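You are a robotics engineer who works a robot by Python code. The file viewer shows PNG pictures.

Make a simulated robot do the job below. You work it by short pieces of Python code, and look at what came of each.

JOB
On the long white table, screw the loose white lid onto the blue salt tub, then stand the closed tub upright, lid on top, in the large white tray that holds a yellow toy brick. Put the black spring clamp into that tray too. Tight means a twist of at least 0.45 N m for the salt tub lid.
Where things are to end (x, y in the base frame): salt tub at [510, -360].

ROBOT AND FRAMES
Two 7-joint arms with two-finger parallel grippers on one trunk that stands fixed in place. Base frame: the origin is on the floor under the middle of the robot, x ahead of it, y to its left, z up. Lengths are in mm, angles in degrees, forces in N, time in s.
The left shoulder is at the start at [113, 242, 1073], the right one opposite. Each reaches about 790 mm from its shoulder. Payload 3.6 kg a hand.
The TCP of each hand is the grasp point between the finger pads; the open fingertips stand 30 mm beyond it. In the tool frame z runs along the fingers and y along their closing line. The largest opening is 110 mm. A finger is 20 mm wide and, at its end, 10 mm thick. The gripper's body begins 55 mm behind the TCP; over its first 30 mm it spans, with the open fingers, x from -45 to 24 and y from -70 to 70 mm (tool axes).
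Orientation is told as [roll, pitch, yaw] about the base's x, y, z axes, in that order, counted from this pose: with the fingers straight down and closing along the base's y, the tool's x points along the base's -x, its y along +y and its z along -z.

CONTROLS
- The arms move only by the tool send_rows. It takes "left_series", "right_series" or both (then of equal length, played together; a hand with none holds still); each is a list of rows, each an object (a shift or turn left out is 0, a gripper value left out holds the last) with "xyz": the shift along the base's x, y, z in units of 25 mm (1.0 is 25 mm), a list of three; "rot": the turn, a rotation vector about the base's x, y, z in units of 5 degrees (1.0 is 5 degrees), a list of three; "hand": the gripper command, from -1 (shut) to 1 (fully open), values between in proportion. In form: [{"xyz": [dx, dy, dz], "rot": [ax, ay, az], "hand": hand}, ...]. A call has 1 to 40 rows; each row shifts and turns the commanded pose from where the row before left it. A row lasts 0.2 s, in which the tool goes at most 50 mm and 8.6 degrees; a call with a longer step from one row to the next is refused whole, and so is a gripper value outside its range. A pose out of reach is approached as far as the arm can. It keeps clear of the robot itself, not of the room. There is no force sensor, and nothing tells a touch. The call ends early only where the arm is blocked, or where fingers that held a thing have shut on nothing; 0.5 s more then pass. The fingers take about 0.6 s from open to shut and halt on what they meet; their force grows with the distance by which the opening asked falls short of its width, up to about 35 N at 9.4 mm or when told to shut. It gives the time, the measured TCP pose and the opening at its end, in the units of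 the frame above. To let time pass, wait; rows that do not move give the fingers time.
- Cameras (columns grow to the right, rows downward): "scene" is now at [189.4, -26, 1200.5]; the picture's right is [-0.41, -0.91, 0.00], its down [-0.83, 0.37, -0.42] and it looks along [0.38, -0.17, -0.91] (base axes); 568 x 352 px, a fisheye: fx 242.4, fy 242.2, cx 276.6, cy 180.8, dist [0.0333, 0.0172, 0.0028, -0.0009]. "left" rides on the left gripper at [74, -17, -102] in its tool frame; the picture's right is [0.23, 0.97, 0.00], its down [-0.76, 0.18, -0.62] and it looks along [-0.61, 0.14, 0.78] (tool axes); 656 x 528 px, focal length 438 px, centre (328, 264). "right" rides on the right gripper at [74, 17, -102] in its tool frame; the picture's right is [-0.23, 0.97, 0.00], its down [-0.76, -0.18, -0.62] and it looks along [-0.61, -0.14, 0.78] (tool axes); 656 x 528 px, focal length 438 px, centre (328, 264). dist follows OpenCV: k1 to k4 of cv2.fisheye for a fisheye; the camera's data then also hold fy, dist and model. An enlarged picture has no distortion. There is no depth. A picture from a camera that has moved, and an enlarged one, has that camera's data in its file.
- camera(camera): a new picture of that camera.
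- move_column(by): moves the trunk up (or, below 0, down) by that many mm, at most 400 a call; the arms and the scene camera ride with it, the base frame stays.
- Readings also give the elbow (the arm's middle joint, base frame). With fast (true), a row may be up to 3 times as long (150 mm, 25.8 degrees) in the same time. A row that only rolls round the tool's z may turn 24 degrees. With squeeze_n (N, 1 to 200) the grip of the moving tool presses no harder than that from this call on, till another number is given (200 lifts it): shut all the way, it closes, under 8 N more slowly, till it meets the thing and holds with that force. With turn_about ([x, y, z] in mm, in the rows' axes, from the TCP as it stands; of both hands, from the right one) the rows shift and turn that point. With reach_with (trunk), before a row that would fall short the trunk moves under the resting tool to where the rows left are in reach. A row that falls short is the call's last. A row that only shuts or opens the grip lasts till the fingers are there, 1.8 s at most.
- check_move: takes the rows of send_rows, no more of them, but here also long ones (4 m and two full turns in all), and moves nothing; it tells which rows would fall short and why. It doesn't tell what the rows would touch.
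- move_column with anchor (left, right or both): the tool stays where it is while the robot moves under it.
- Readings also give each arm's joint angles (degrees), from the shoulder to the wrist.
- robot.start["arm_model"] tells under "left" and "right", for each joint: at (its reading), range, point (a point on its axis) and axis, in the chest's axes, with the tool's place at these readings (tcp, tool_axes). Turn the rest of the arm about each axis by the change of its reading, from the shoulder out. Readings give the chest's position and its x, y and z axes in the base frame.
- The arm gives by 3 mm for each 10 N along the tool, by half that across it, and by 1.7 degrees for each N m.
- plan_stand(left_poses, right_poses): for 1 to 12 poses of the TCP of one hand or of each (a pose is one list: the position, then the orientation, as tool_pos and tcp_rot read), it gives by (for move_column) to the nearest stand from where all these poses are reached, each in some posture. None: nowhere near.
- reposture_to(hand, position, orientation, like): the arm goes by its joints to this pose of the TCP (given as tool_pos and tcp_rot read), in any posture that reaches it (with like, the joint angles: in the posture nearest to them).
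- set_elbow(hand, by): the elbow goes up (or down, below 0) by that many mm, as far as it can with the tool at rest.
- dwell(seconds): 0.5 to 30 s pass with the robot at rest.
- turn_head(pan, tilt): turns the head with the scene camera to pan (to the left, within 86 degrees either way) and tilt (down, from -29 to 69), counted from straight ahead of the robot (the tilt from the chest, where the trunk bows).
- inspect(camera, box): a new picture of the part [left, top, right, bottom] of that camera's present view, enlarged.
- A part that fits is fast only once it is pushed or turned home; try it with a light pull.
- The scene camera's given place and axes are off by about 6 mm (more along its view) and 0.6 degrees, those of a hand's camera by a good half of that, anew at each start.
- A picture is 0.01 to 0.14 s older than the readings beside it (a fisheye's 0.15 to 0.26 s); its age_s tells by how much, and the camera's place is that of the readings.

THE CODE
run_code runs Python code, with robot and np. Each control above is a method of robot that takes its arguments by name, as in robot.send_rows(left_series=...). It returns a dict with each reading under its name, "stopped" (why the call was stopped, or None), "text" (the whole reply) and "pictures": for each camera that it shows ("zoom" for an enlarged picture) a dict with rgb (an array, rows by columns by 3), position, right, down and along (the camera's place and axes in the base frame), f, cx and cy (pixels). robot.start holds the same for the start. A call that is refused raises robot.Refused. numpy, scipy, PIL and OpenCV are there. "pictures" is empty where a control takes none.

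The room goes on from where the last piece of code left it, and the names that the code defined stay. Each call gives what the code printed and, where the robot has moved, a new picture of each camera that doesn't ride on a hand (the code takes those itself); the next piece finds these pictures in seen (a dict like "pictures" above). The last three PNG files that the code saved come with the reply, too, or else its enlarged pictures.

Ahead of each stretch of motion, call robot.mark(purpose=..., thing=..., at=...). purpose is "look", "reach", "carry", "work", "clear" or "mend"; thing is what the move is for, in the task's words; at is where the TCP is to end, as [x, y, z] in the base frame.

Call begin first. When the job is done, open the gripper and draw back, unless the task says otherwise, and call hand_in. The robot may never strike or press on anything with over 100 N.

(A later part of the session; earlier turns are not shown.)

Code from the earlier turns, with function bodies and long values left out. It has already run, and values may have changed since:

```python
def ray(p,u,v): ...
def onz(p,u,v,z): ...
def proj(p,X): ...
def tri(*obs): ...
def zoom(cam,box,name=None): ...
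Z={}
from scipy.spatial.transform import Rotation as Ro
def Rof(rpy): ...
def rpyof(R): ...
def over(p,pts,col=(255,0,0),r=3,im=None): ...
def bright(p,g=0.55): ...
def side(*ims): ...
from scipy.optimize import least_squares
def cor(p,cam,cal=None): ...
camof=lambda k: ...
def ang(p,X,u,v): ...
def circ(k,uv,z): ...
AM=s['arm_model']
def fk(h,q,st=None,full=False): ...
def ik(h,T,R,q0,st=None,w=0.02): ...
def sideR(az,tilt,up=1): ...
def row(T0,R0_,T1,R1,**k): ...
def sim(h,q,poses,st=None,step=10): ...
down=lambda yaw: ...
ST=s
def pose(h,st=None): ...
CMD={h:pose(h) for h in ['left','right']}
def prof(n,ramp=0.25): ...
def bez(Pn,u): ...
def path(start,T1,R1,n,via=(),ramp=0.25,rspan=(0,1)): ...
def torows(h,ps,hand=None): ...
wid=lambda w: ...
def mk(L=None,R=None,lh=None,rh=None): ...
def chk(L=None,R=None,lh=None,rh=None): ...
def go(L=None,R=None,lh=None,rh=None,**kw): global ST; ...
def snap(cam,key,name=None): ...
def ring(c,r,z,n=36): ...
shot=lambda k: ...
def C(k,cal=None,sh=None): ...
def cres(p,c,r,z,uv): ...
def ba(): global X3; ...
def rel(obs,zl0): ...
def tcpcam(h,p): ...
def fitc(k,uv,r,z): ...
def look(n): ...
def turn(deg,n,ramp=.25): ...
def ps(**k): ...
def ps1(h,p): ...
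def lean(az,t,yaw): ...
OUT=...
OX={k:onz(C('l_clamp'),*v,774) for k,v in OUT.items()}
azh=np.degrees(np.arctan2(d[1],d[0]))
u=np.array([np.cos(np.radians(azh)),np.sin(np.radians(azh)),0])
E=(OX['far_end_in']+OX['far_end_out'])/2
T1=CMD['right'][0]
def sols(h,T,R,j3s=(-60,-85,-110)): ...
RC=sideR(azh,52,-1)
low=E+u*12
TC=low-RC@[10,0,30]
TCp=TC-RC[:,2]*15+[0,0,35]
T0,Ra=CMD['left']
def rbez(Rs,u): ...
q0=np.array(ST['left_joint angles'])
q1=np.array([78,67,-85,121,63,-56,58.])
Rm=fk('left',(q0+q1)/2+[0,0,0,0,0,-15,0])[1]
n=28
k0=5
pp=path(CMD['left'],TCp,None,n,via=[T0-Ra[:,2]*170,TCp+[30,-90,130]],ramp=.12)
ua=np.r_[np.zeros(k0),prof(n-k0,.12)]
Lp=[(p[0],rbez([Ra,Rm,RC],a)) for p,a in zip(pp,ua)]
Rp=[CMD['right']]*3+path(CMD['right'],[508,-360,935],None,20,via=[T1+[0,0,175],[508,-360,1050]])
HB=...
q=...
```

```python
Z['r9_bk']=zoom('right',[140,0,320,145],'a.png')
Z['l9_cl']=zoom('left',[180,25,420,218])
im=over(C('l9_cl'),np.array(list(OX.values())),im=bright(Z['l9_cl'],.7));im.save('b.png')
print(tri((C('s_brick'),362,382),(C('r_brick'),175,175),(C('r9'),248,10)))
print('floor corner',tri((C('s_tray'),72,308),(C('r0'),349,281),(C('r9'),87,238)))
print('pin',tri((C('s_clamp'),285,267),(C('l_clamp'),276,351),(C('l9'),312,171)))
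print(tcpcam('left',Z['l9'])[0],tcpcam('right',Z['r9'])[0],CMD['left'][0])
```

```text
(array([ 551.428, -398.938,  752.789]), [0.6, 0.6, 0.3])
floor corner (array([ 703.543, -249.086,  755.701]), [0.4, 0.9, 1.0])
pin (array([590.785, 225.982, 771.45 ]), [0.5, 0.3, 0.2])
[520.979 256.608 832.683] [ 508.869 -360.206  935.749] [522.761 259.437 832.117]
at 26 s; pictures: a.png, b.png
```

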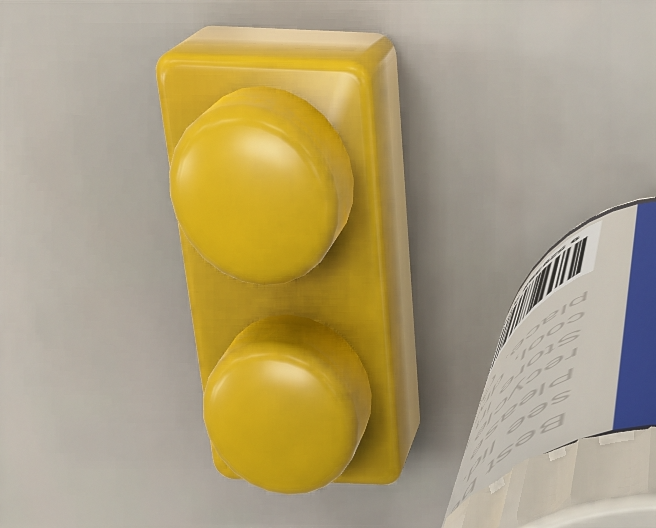

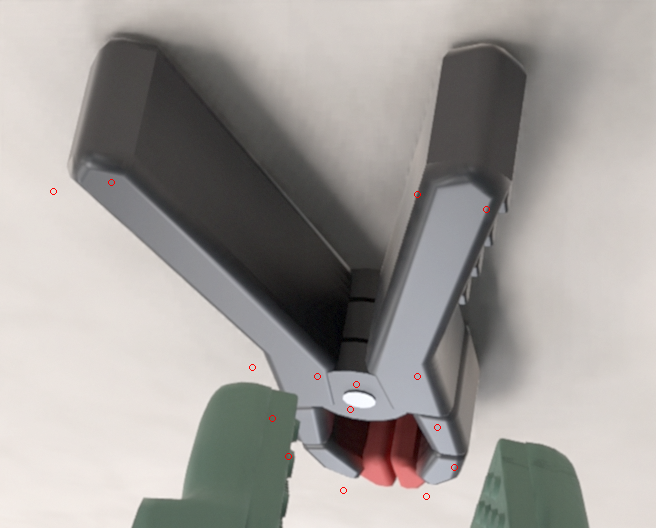

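```python
e,res=tri((C('l_clamp'),489,145),(C('l9_cl'),467,180));print('end top',e,res)
print('end bottom',tri((C('l_clamp'),468,116),(C('l9_cl'),487,42)))
OX={k:onz(C('l_clamp'),*v,772) for k,v in OUT.items()}
for uv in [(424,195),(503,205),(368,362),(437,365)]: print(onz(C('l9_cl'),*uv,771.5))
print({k:v.round(1).tolist() for k,v in OX.items()})
Rp=path(CMD['right'],[509,-360,880.5],None,8,ramp=.45)
robot.mark(purpose='carry',thing='stand the closed salt tub in the white tray',at=Rp[-1][0].tolist())
go(None,Rp)
snap('right','r10','a.png');print(tcpcam('right',Z['r10'])[0])
Z['s10_tray']=zoom('scene',[305,45,385,125],'b.png')
```

```text
end top [528.561 257.835 771.502] [0.4, 0.4]
end bottom (array([529.385, 257.55 , 749.973]), [0.3, 0.3])
[531.739 251.746 771.5  ]
[534.269 261.809 771.5  ]
[576.306 231.517 771.5  ]
[577.083 243.444 771.5  ]
{'far_end_in': [528.7, 252.8, 772.0], 'far_end_out': [532.3, 261.1, 772.0], 'far_root_out': [577.3, 241.2, 772.0], 'far_root_in': [580.7, 229.4, 772.0], 'far_jaw0': [596.7, 240.5, 772.0], 'far_jaw1': [614.5, 239.9, 772.0], 'far_tip': [630.4, 230.5, 772.0], 'near_end_in': [524.3, 211.4, 772.0], 'near_end_out': [525.9, 201.7, 772.0], 'near_root_out': [575.0, 212.1, 772.0], 'near_root_in': [578.0, 223.1, 772.0], 'near_jaw0': [594.5, 208.7, 772.0], 'near_jaw1': [612.2, 205.6, 772.0], 'near_tip': [629.0, 212.4, 772.0], 'pin': [590.3, 225.5, 772.0]}
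t: 28.0
left_tool_pos: [519.8, 258.5, 832.7]
left_tcp_rot: [-0.1, -38.1, -24.3]
left_width: 23.9
left_joint angles: [76.1, 71.0, -76.2, 127.0, 67.6, -62.3, 57.1]
left_elbow: [228.1, 529.1, 1016.9]
right_tool_pos: [508.5, -361.2, 884.6]
right_tcp_rot: [-0.1, 0.1, 100.1]
right_width: 54.9
right_joint angles: [97.4, 66.3, -80.2, 104.9, -130.2, 114.4, 80.3]
right_elbow: [263.5, -514.5, 1059.3]
right joints allow a turn about the tool's z of: [110.0, -260.0]
trunk travel left (down, up): [-192.0, 572.0]
chest position: [93.5, -0.2, 1077.8]
chest axes: [[0.9653, -0.0002, -0.2611], [0.0001, 1.0, -0.0003], [0.2611, 0.0002, 0.9653]]
head pan, tilt: [-24.3, 65.1]
stopped None
left err [-3.  -0.9  0.6] [-0.11 -0.06 -0.11]
right err [-0.5 -1.2  4.1] [-0.08 -0.12  0.1 ]
[ 507.621 -360.921  884.494]
at 28 s; pictures: scene, a.png, b.png
```

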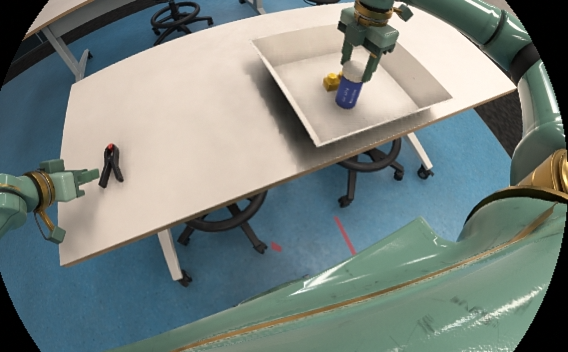

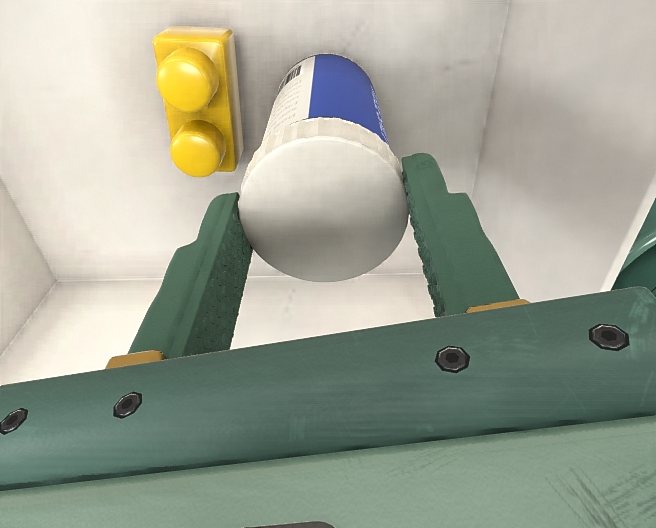

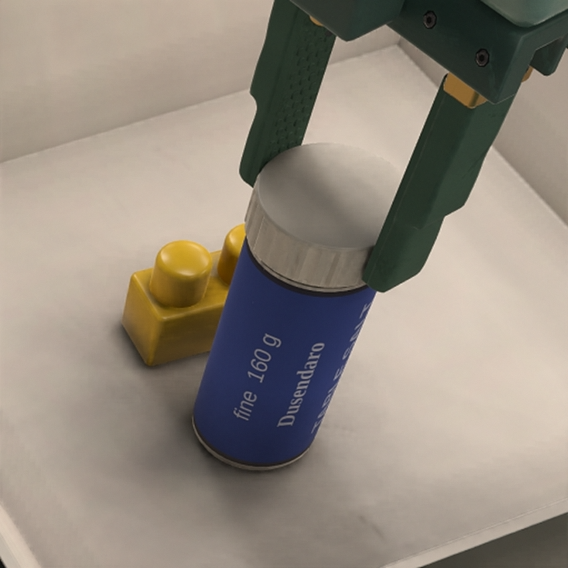

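```python
low=np.array([541.5,253,754.5]);TC=low-RC@[10,0,30]
dz=-70;Rz=Ro.from_rotvec([0,0,np.radians(dz)]).as_matrix();pinH=np.array([550,-50,885.])
TH=pinH+Rz@(TC-OX['pin']);RH=Rz@RC;RR=sideR(-6+dz+180,78,-1);TR=pinH+Rz@[10,-1,-17]-RR[:,2]*30;TRp=TR-RR[:,2]*55
T1=CMD['right'][0]
Rp=[(T1+[0,0,2],CMD['right'][1])]*2
Rp+=path(Rp[0],TRp,RR,15,via=[T1+[0,0,150],TRp+[0,-90,30]],rspan=(.2,1))
Lp=path(CMD['left'],TC+[1.5,1.3,0],None,8,ramp=.45)
Lp2=path(Lp[-1],TH,RH,13,via=[TC+[0,0,110]])
RP=sideR(92,78,-1);TPl=np.array([642,-356,760.])-RP[:,2]*30
print(TH,TR,TPl,[p[0].round(0).tolist() for p in Rp])
print(robot.check_move(left_series=torows('left',Lp+[Lp[-1]]*9+Lp2+[Lp2[-1]]+[(TH-RH[:,2]*60,RH)]*2,wid(12)),right_series=torows('right',Rp+[Rp[-1]]*13+[(TR,RR),(TPl+[0,0,130],RP),(TPl,RP)],wid(60)))['text'])
```

```text
[559.915  15.843 897.297] [553.989 -65.791 897.344] [ 642.218 -362.234  789.344] [[509.0, -360.0, 882.0], [509.0, -360.0, 882.0], [509.0, -360.0, 888.0], [509.0, -358.0, 905.0], [511.0, -352.0, 929.0], [515.0, -337.0, 952.0], [520.0, -314.0, 969.0], [525.0, -288.0, 979.0], [531.0, -261.0, 983.0], [537.0, -233.0, 984.0], [542.0, -205.0, 981.0], [547.0, -177.0, 977.0], [551.0, -149.0, 972.0], [554.0, -122.0, 965.0], [556.0, -98.0, 958.0], [557.0, -83.0, 953.0], [557.0, -77.0, 951.0]]
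every row is in reach
at 28 s; pictures: scene
```

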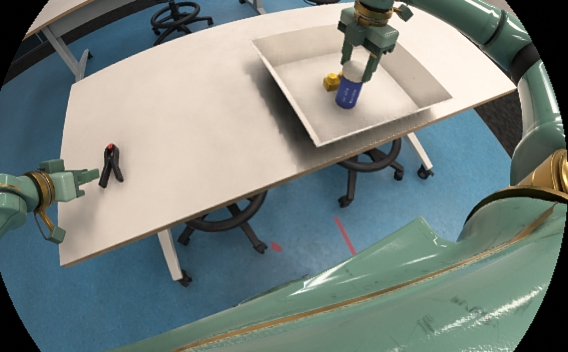

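```python
Rp=[CMD['right']]+path(CMD['right'],TRp,RR,14,via=[T1+[0,0,160],TRp+[0,-90,20]],rspan=(.2,1))
Lp=[CMD['left']]+path(CMD['left'],TC+[1.5,1.3,0],None,12,ramp=.45)
robot.mark(purpose='reach',thing='black spring clamp (left hand); the right hand lets go of the salt tub and comes to take the clamp over',at=Lp[-1][0].tolist())
go(Lp,Rp,None,{0:wid(78),8:wid(58)})
snap('left','l11','a.png');print(tcpcam('left',Z['l11'])[0],TC)
Z['s11_cl']=zoom('scene',[65,130,145,205],'b.png')
```

```text
t: 31.6
left_tool_pos: [532.9, 258.7, 785.6]
left_tcp_rot: [-0.1, -38.1, -24.3]
left_width: 23.9
left_joint angles: [70.6, 67.5, -77.5, 121.0, 59.6, -56.4, 55.7]
left_elbow: [239.1, 518.5, 998.8]
right_tool_pos: [557.7, -77.2, 951.1]
right_tcp_rot: [-0.2, -11.9, 104.0]
right_width: 58.2
right_joint angles: [100.6, 24.5, -71.5, 87.6, -128.1, 120.2, 98.3]
right_elbow: [410.2, -346.6, 1056.6]
left joints allow a turn about the tool's z of: [260.0, -120.0]
right joints allow a turn about the tool's z of: [90.0, -270.0]
trunk travel left (down, up): [-192.0, 572.0]
chest position: [94.6, 0.5, 1078.3]
chest axes: [[0.9651, -0.0001, -0.2621], [0.0, 1.0, -0.0001], [0.2621, 0.0001, 0.9651]]
head pan, tilt: [-24.3, 65.1]
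stopped None
left err [-0.4  0.   1.3] [-0.11 -0.06 -0.11]
right err [ 0.9 -0.3 -0. ] [-0.05 -0.21 -0.04]
[531.654 258.176 787.333] [531.845 257.35  784.297]
at 32 s; pictures: scene, a.png, b.png
```

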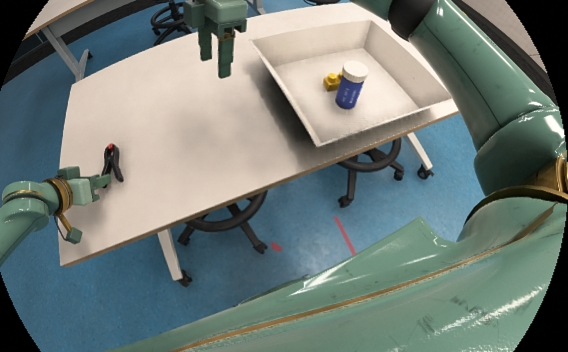

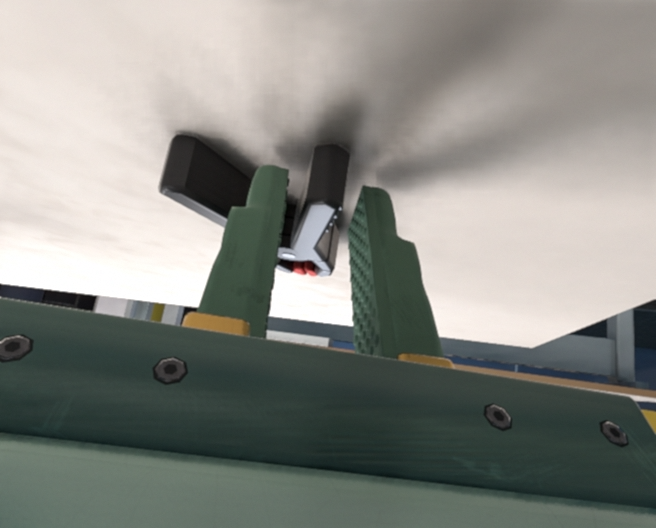

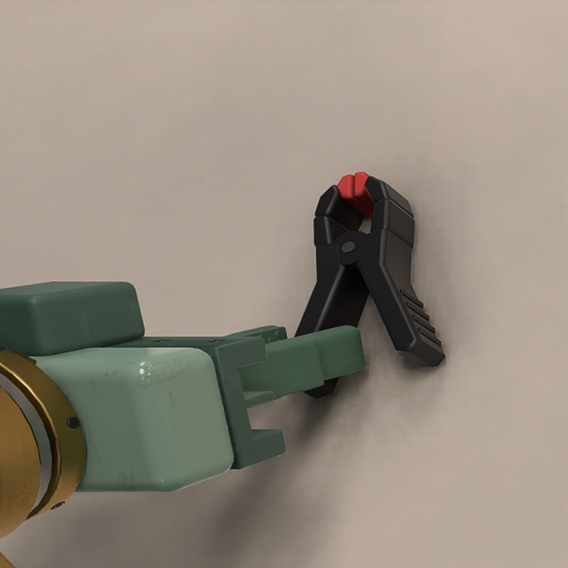

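```python
robot.mark(purpose='reach',thing='grip the black spring clamp',at=(CMD['left'][0]+[0,0,-2]).tolist())
g=(CMD['left'][0]+[0,0,-2],RC)
go([g,g],None,{0:wid(16),1:-1})
snap('left','l12','a.png');print(tcpcam('left',Z['l12'])[0])
```

```text
t: 32.3
left_tool_pos: [532.5, 260.1, 784.9]
left_tcp_rot: [0.0, -38.2, -24.3]
left_width: 12.5
left_joint angles: [70.5, 67.4, -77.5, 120.8, 59.5, -56.2, 55.7]
left_elbow: [239.1, 518.5, 998.8]
right_tool_pos: [557.2, -76.8, 951.5]
right_tcp_rot: [-0.3, -12.0, 104.0]
right_width: 58.2
right_joint angles: [100.6, 24.5, -71.4, 87.7, -128.2, 120.2, 98.4]
right_elbow: [410.2, -346.6, 1056.6]
left joints allow a turn about the tool's z of: [260.0, -120.0]
trunk travel left (down, up): [-192.0, 572.0]
chest position: [94.3, 0.4, 1078.3]
chest axes: [[0.9651, 0.0, -0.2618], [0.0, 1.0, 0.0], [0.2618, 0.0, 0.9651]]
head pan, tilt: [-24.3, 65.1]
stopped None
left err [-0.8  1.4  2.6] [-0.08 -0.18 -0.05]
right err [0.4 0.1 0.4] [ 0.07 -0.28 -0.06]
[532.156 257.208 785.306]
at 32 s; pictures: scene, a.png
```

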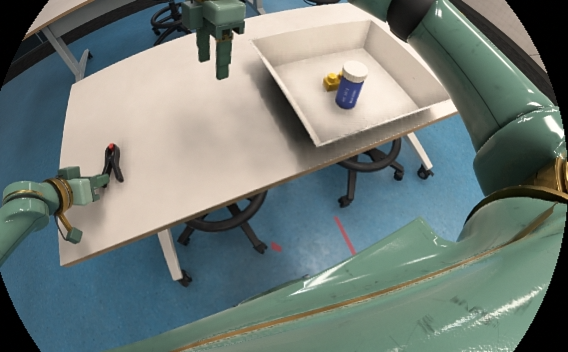

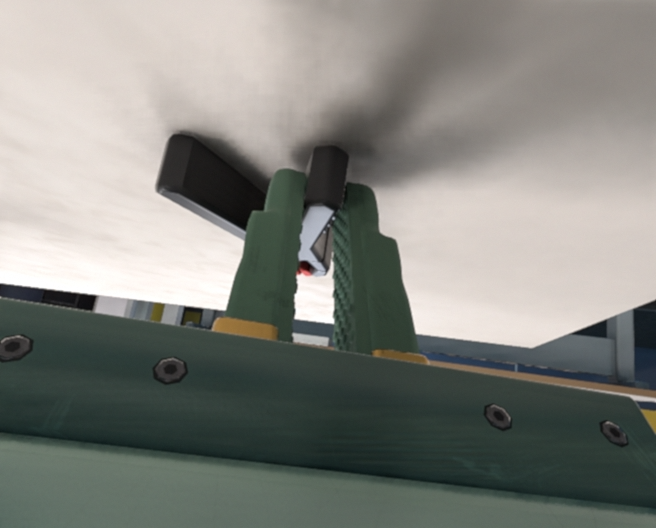

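```python
Lp=path(CMD['left'],TH,RH,14,via=[CMD['left'][0]+[0,0,105]],rspan=(.05,1),ramp=.3)
robot.mark(purpose='carry',thing='black spring clamp to the right hand (the left cannot reach into the tray)',at=TH.tolist())
go(Lp)
snap('right','r13','a.png');snap('left','l13','c.png')
u_,v_=proj(C('s0'),pinH)[0]
Z['s13_cl']=zoom('scene',[int(u_-45),int(v_-45),int(u_+45),int(v_+45)],'b.png')
print(proj(C('r13'),pinH),proj(C('s13_cl'),pinH))
```

```text
t: 35.5
left_tool_pos: [558.2, 14.8, 898.3]
left_tcp_rot: [0.0, -38.1, -94.3]
left_width: 12.6
left_joint angles: [92.1, 28.2, -75.8, 89.8, 123.3, -78.8, -15.8]
left_elbow: [396.5, 364.8, 1016.1]
right_tool_pos: [557.6, -76.9, 951.3]
right_tcp_rot: [-0.2, -12.0, 104.0]
right_width: 58.2
right_joint angles: [100.6, 24.5, -71.4, 87.7, -128.2, 120.2, 98.4]
right_elbow: [410.2, -346.6, 1056.6]
left joints allow a turn about the tool's z of: [170.0, -220.0]
trunk travel left (down, up): [-192.0, 572.0]
chest position: [94.8, 0.3, 1078.2]
chest axes: [[0.965, 0.0, -0.2623], [0.0, 1.0, 0.0001], [0.2623, -0.0001, 0.965]]
head pan, tilt: [-24.3, 65.1]
stopped None
left err [-1.7 -1.   1. ] [-0.1   0.01 -0.05]
right err [ 0.8 -0.   0.2] [ 0.05 -0.19 -0.04]
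[[332.857 183.678]] [[319.22  319.276]]
at 36 s; pictures: scene, a.png, c.png, b.png
```

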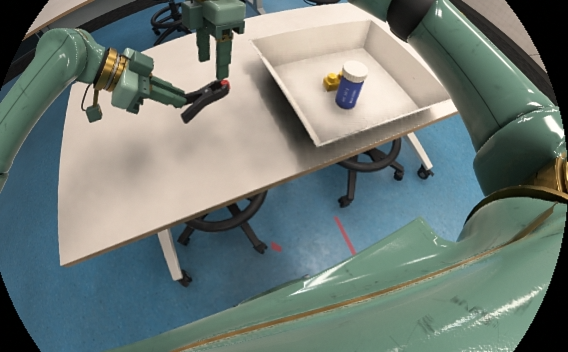

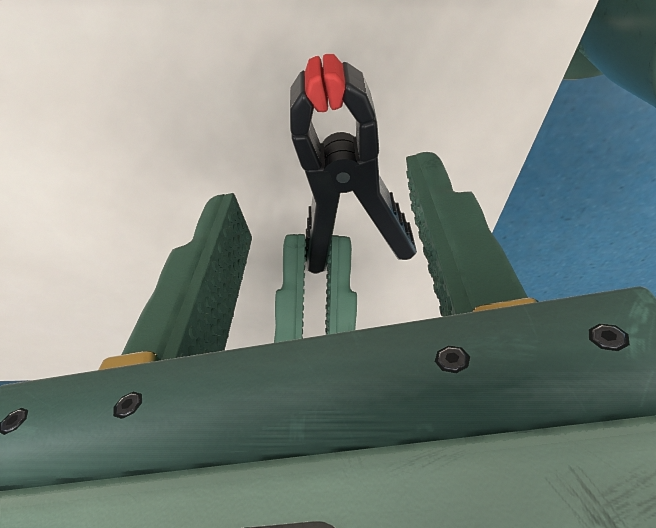

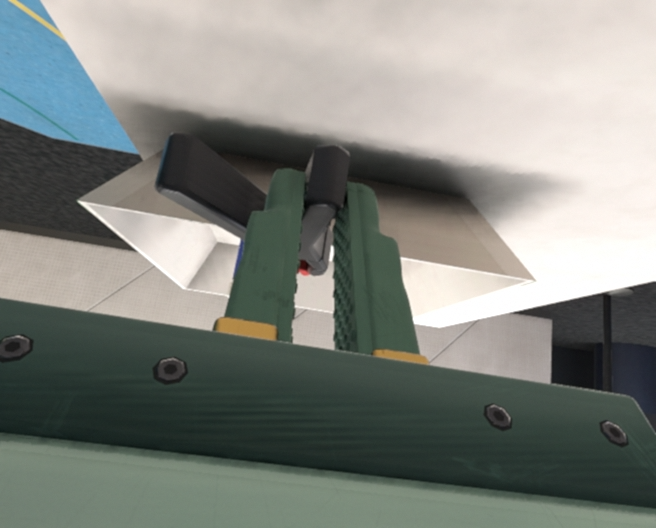

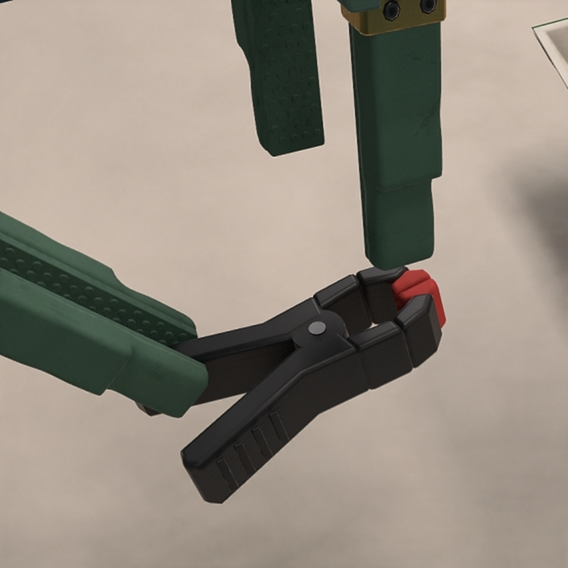

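```python
pin,res=tri((C('r13'),343,178),(C('s13_cl'),317,328));print(pin,res)
pts={k:onz(C('r13'),*v,pin[2]) for k,v in dict(pin=(343,178),tip=(326,80),h1=(316,271),h2=(408,258),j1=(291,130),j2=(376,122),k1=(304,170),k2=(379,158)).items()}
print({k:v.round(1).tolist() for k,v in pts.items()})
d=(pts['h1']+pts['h2'])/2-pts['tip'];azc=np.degrees(np.arctan2(d[1],d[0]));d/=np.linalg.norm(d);print(azc)
RR=sideR(azc,78,-1);G=(pts['k1']+pts['k2'])/2-d*2+[0,0,-16];TR=G-RR[:,2]*30;print(G,TR)
Rp=path(CMD['right'],TR+[-.6,0,0],RR,7,ramp=.45);chk(None,Rp)
Tl,Rl=pose('left');A=Tl+HB[:8]@Rl.T;B=TR+HB[:8]@RR.T;print((A@d).min()-(B@d).max())
```

```text
[546.241 -49.488 883.205] [2.0, 2.0]
{'pin': [545.4, -51.7, 883.2], 'tip': [553.8, -97.1, 883.2], 'h1': [557.6, 13.6, 883.2], 'h2': [507.1, 3.9, 883.2], 'j1': [567.5, -76.3, 883.2], 'j2': [533.5, -79.7, 883.2], 'k1': [562.7, -56.3, 883.2], 'k2': [530.3, -62.3, 883.2]}
101.45058309200672
[546.94  -61.275 867.205] [548.178 -67.388 896.549]
right_series 7 max 11.8 0.54
every row is in reach
44.85257484576212
at 36 s; pictures: scene
```

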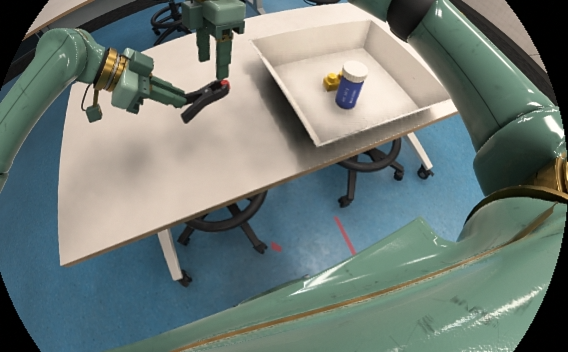

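```python
Rp=path(CMD['right'],TR+[-.6,0,0],RR,7,ramp=.45,via=[TR-RR[:,2]*35])
robot.mark(purpose='reach',thing='black spring clamp, taken over by the right hand',at=TR.tolist())
go(None,Rp+[Rp[-1]],None,{7:-1})
snap('right','r14','a.png')
Z['s14_cl']=zoom('scene',[int(u_-45),int(v_-45),int(u_+45),int(v_+45)],'b.png')
```

```text
t: 38.2
left_tool_pos: [558.7, 16.8, 898.3]
left_tcp_rot: [0.0, -38.1, -94.3]
left_width: 12.6
left_joint angles: [92.1, 28.3, -75.8, 89.9, 123.4, -78.9, -15.8]
left_elbow: [397.0, 366.0, 1013.7]
right_tool_pos: [548.6, -69.0, 895.8]
right_tcp_rot: [0.2, -11.9, 101.4]
right_width: 34.9
right_joint angles: [93.4, 24.5, -71.8, 91.0, -131.4, 114.9, 105.1]
right_elbow: [406.6, -346.3, 1022.8]
right joints allow a turn about the tool's z of: [80.0, -280.0]
trunk travel left (down, up): [-192.0, 572.0]
chest position: [94.6, 0.4, 1078.2]
chest axes: [[0.965, 0.0, -0.2622], [0.0, 1.0, 0.0], [0.2622, 0.0, 0.965]]
head pan, tilt: [-24.3, 65.1]
stopped None
left err [-1.2  1.   1. ] [-0.1   0.01 -0.05]
right err [ 1.  -1.6 -0.7] [-0.14  0.17 -0.01]
at 38 s; pictures: scene, a.png, b.png
```

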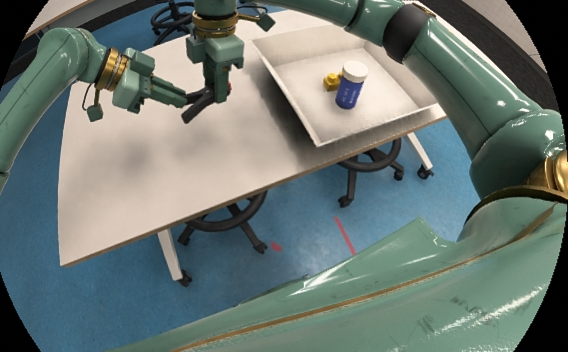

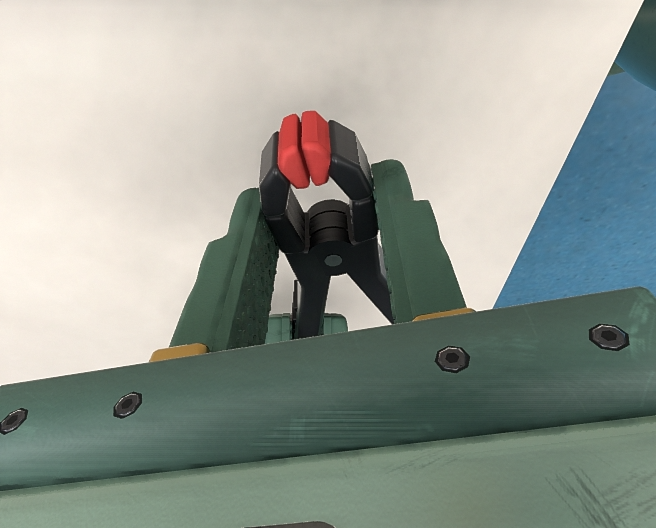

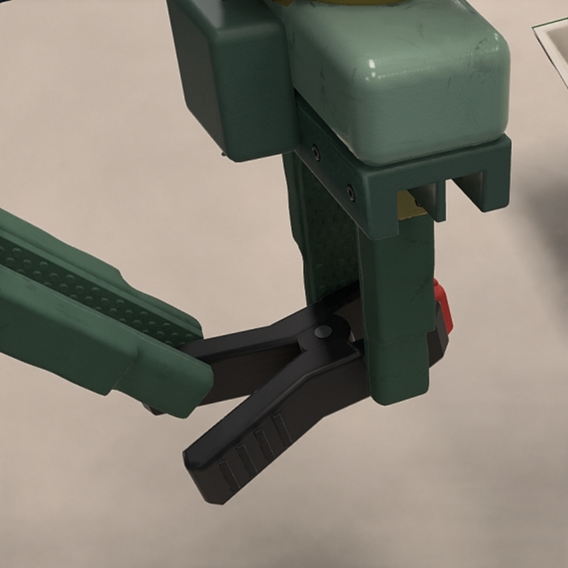

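```python
RP=sideR(92,78,-1);TPl=np.array([640,-365,789.])
Rp=path(CMD['right'],TPl+[0,0,28],RP,16,via=[[615,-250,945],[642,-372,965]],ramp=.3)
Tr,Rr=pose('right');CL=(np.array([pts[k]+[0,0,-21] for k in ['h1','h2','tip','j1','j2']])-Tr)@Rr
mn=1e9
for T,R in Rp:
    X=T+CL@R.T
    for xx in X:
        if -260<xx[1]<-170: mn=min(mn,xx[2]-np.interp(xx[1],[-255,-205],[756,842]))
print('least height over wall',mn)
assert mn>25
Lp=path(CMD['left'],CMD['left'][0]-RH[:,2]*100,None,7,ramp=.4)
L=[CMD['left']]+Lp;R=[CMD['right']]*3+Rp
chk(L,R,{0:wid(28),5:1})
robot.mark(purpose='carry',thing='black spring clamp into the white tray (right hand); the left hand lets go and draws back',at=Rp[-1][0].tolist())
go(L,R,{0:wid(28),5:1})
snap('right','r15','a.png')
Z['s15']=zoom('scene',[280,15,390,120],'b.png')
```

```text
least height over wall 43.81751002383862
left_series 19 max 19.9 0.0
right_series 19 max 31.3 0.75
every row is in reach
t: 42.7
left_tool_pos: [563.4, 78.0, 977.6]
left_tcp_rot: [0.1, -38.2, -94.1]
left_width: 110.0
left_joint angles: [99.8, 35.9, -72.3, 90.7, 136.6, -89.4, -14.3]
left_elbow: [381.8, 401.0, 1055.1]
right_tool_pos: [640.4, -366.9, 815.2]
right_tcp_rot: [0.1, -12.2, 91.9]
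right_width: 34.9
right_joint angles: [90.3, 43.1, -74.6, 55.6, -122.5, 104.2, 66.0]
right_elbow: [354.0, -431.4, 1019.4]
left joints allow a turn about the tool's z of: [200.0, -210.0]
right joints allow a turn about the tool's z of: [110.0, -240.0]
trunk travel left (down, up): [-192.0, 572.0]
chest position: [94.7, 0.4, 1078.2]
chest axes: [[0.965, 0.0, -0.2622], [0.0, 1.0, 0.0], [0.2622, 0.0, 0.965]]
head pan, tilt: [-24.3, 65.1]
stopped None
left err [-1.1  0.8  1.5] [-0.21 -0.06  0.22]
right err [ 0.4 -1.9 -1.8] [ 0.2   0.1  -0.08]
at 43 s; pictures: scene, a.png, b.png
```

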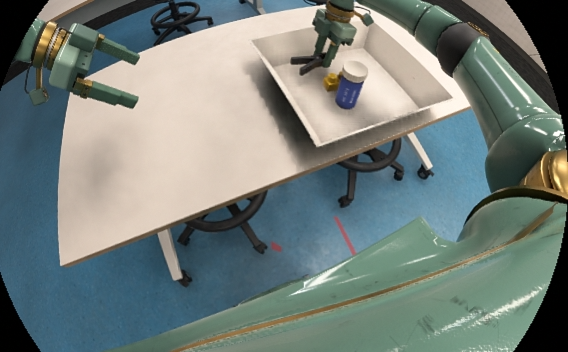

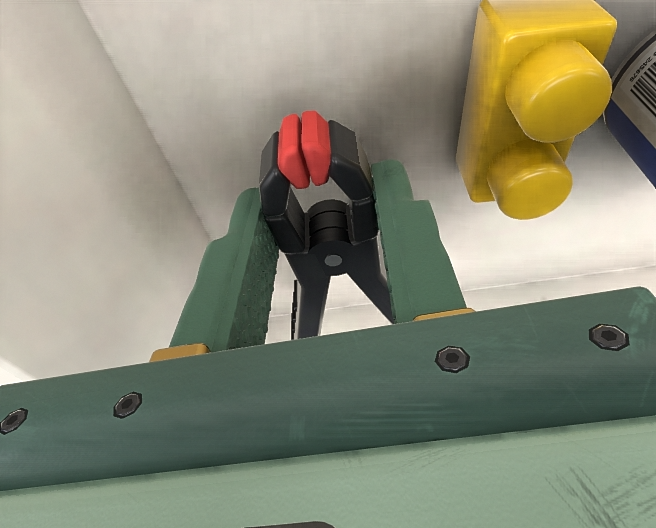

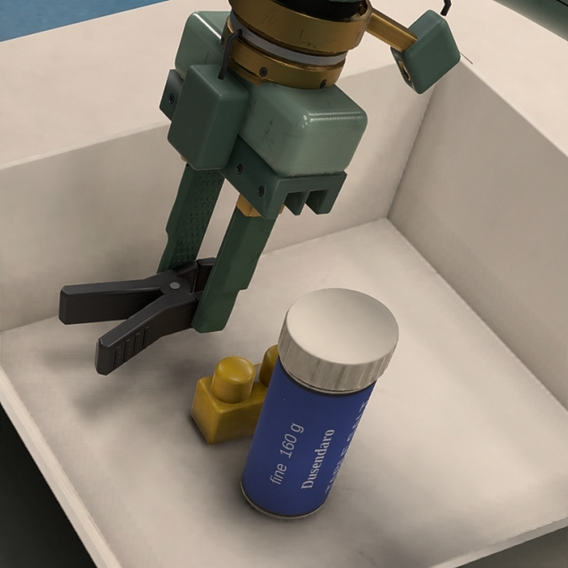

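```python
Rp=path(CMD['right'],[640,-365,789.5],None,5,ramp=.45)
robot.mark(purpose='carry',thing='lay the black spring clamp in the white tray',at=Rp[-1][0].tolist())
go(None,Rp)
snap('right','r16','a.png');print(tcpcam('right',Z['r16'])[0])
Z['s16']=zoom('scene',[285,35,365,115],'b.png')
```

```text
t: 44.0
left_tool_pos: [563.4, 77.9, 977.6]
left_tcp_rot: [0.1, -38.2, -94.1]
left_width: 110.0
left_joint angles: [99.8, 35.9, -72.3, 90.7, 136.6, -89.4, -14.3]
left_elbow: [381.8, 401.0, 1055.1]
right_tool_pos: [639.0, -366.0, 788.9]
right_tcp_rot: [0.1, -12.2, 91.9]
right_width: 34.9
right_joint angles: [87.3, 42.2, -74.0, 54.2, -122.0, 100.9, 66.4]
right_elbow: [354.1, -431.2, 1003.6]
right joints allow a turn about the tool's z of: [110.0, -240.0]
trunk travel left (down, up): [-192.0, 572.0]
chest position: [94.7, 0.3, 1078.2]
chest axes: [[0.965, 0.0, -0.2622], [0.0, 1.0, 0.0001], [0.2622, -0.0001, 0.965]]
head pan, tilt: [-24.3, 65.1]
stopped None
left err [-1.1  0.7  1.5] [-0.21 -0.06  0.22]
right err [-1.  -1.  -0.6] [ 0.2   0.1  -0.08]
[ 638.938 -365.975  788.12 ]
at 44 s; pictures: scene, a.png, b.png
```

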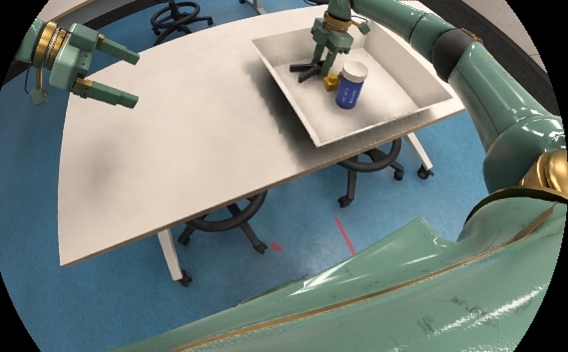

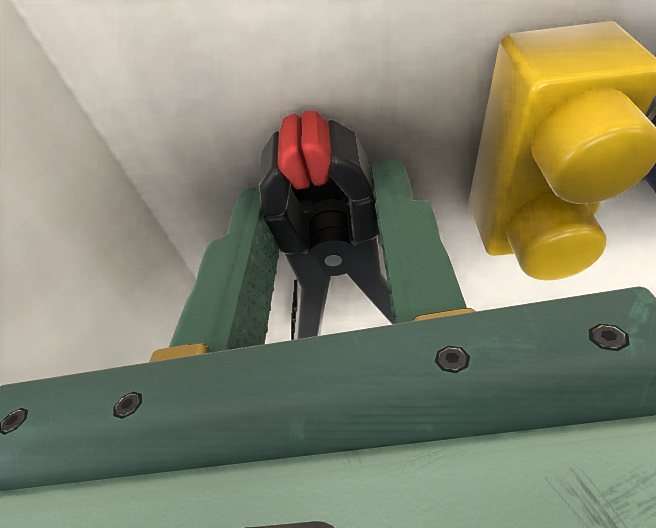

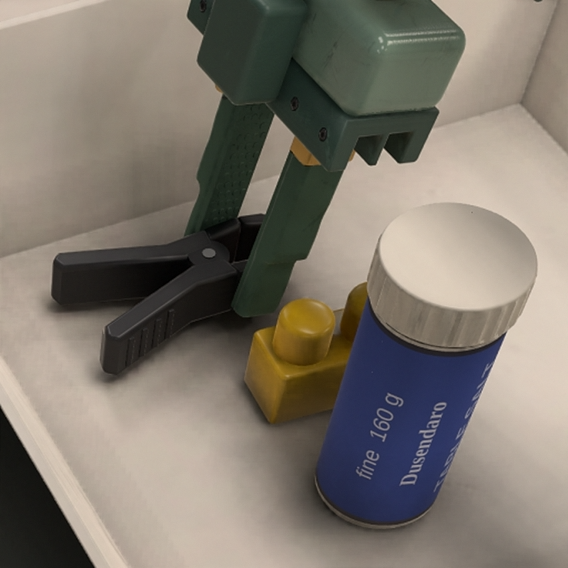

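```python
T1=CMD['right'][0]
Rp=[CMD['right']]+path(CMD['right'],[630,-400,985],None,9,via=[T1-RP[:,2]*110],ramp=.35)
chk(None,Rp)
robot.mark(purpose='clear',thing='black spring clamp in the white tray',at=Rp[-1][0].tolist())
go(None,Rp,None,{0:wid(50),7:1})
snap('right','r17','a.png')
Z['s17']=zoom('scene',[285,35,375,120],'b.png')
```

```text
right_series 10 max 29.5 0.0
every row is in reach
t: 46.6
left_tool_pos: [563.3, 78.0, 977.6]
left_tcp_rot: [0.1, -38.3, -94.1]
left_width: 110.0
left_joint angles: [99.8, 35.9, -72.2, 90.7, 136.6, -89.4, -14.3]
left_elbow: [381.8, 401.0, 1055.1]
right_tool_pos: [630.1, -400.2, 984.5]
right_tcp_rot: [-0.1, -12.2, 92.0]
right_width: 109.9
right_joint angles: [112.9, 46.2, -83.4, 53.5, -125.5, 126.7, 53.0]
right_elbow: [345.4, -445.6, 1107.9]
right joints allow a turn about the tool's z of: [130.0, -230.0]
trunk travel left (down, up): [-192.0, 572.0]
chest position: [94.6, 0.4, 1078.2]
chest axes: [[0.965, 0.0, -0.2621], [0.0, 1.0, 0.0], [0.2621, 0.0, 0.965]]
head pan, tilt: [-24.3, 65.1]
stopped None
left err [-1.2  0.8  1.5] [-0.3  -0.06  0.22]
right err [ 0.1 -0.2 -0.5] [ 0.2  -0.09 -0.02]
at 47 s; pictures: scene, a.png, b.png
```

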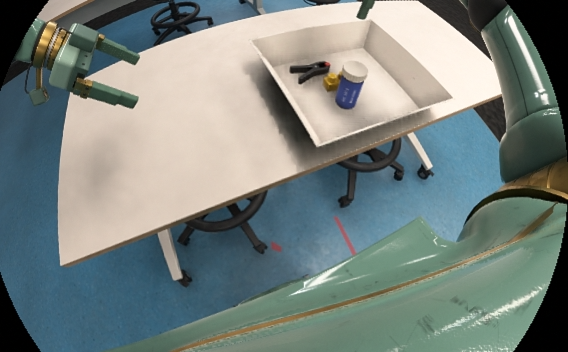

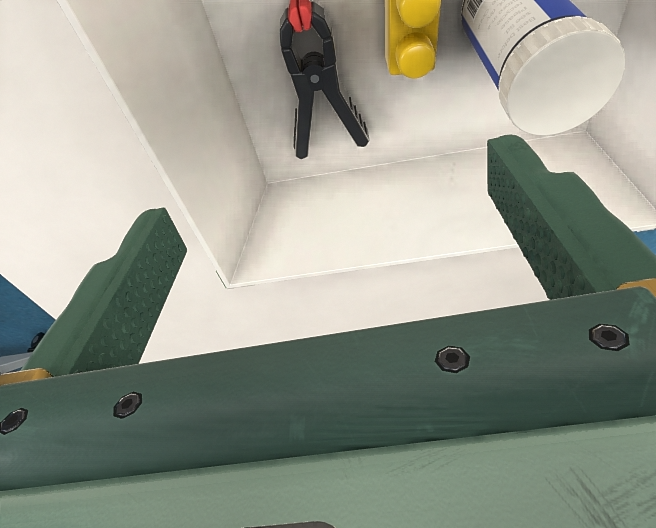

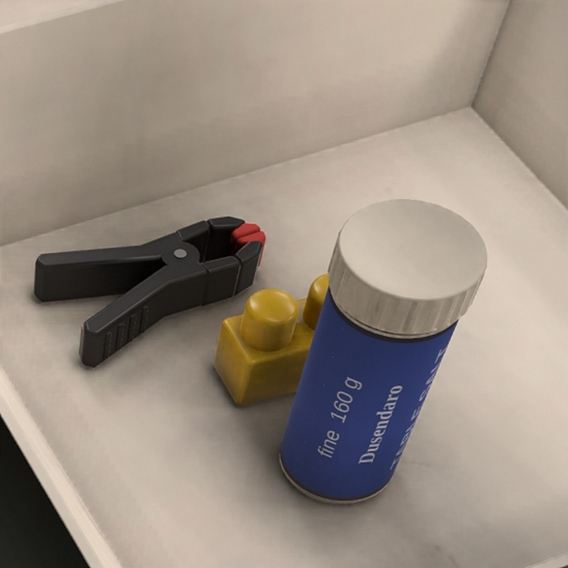

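```python
print('lid top',tri((C('s17'),413,249),(C('r17'),565,82)))
print('tub bottom',circ('s17',[(279,458),(295,490),(340,506),(375,496)],756))
print('brick corner now/before',onz(C('s17'),239,406,756),onz(C('s_brick'),166,433,756))
print('clamp pin',tri((C('s17'),180,254),(C('r17'),315,79)))
```

```text
lid top (array([ 507.816, -362.914,  864.628]), [1.3, 1.3])
tub bottom (array([ 506.2, -359. ,   25.2]), array([-0.,  0., -0.,  0.]))
brick corner now/before [ 555.505 -336.768  756.   ] [ 554.882 -336.652  756.   ]
clamp pin (array([ 638.055, -346.519,  775.342]), [0.2, 0.2])
at 47 s; pictures: none, as the robot has not moved
```

Request:
hand_in()

```text
Handed in.
```

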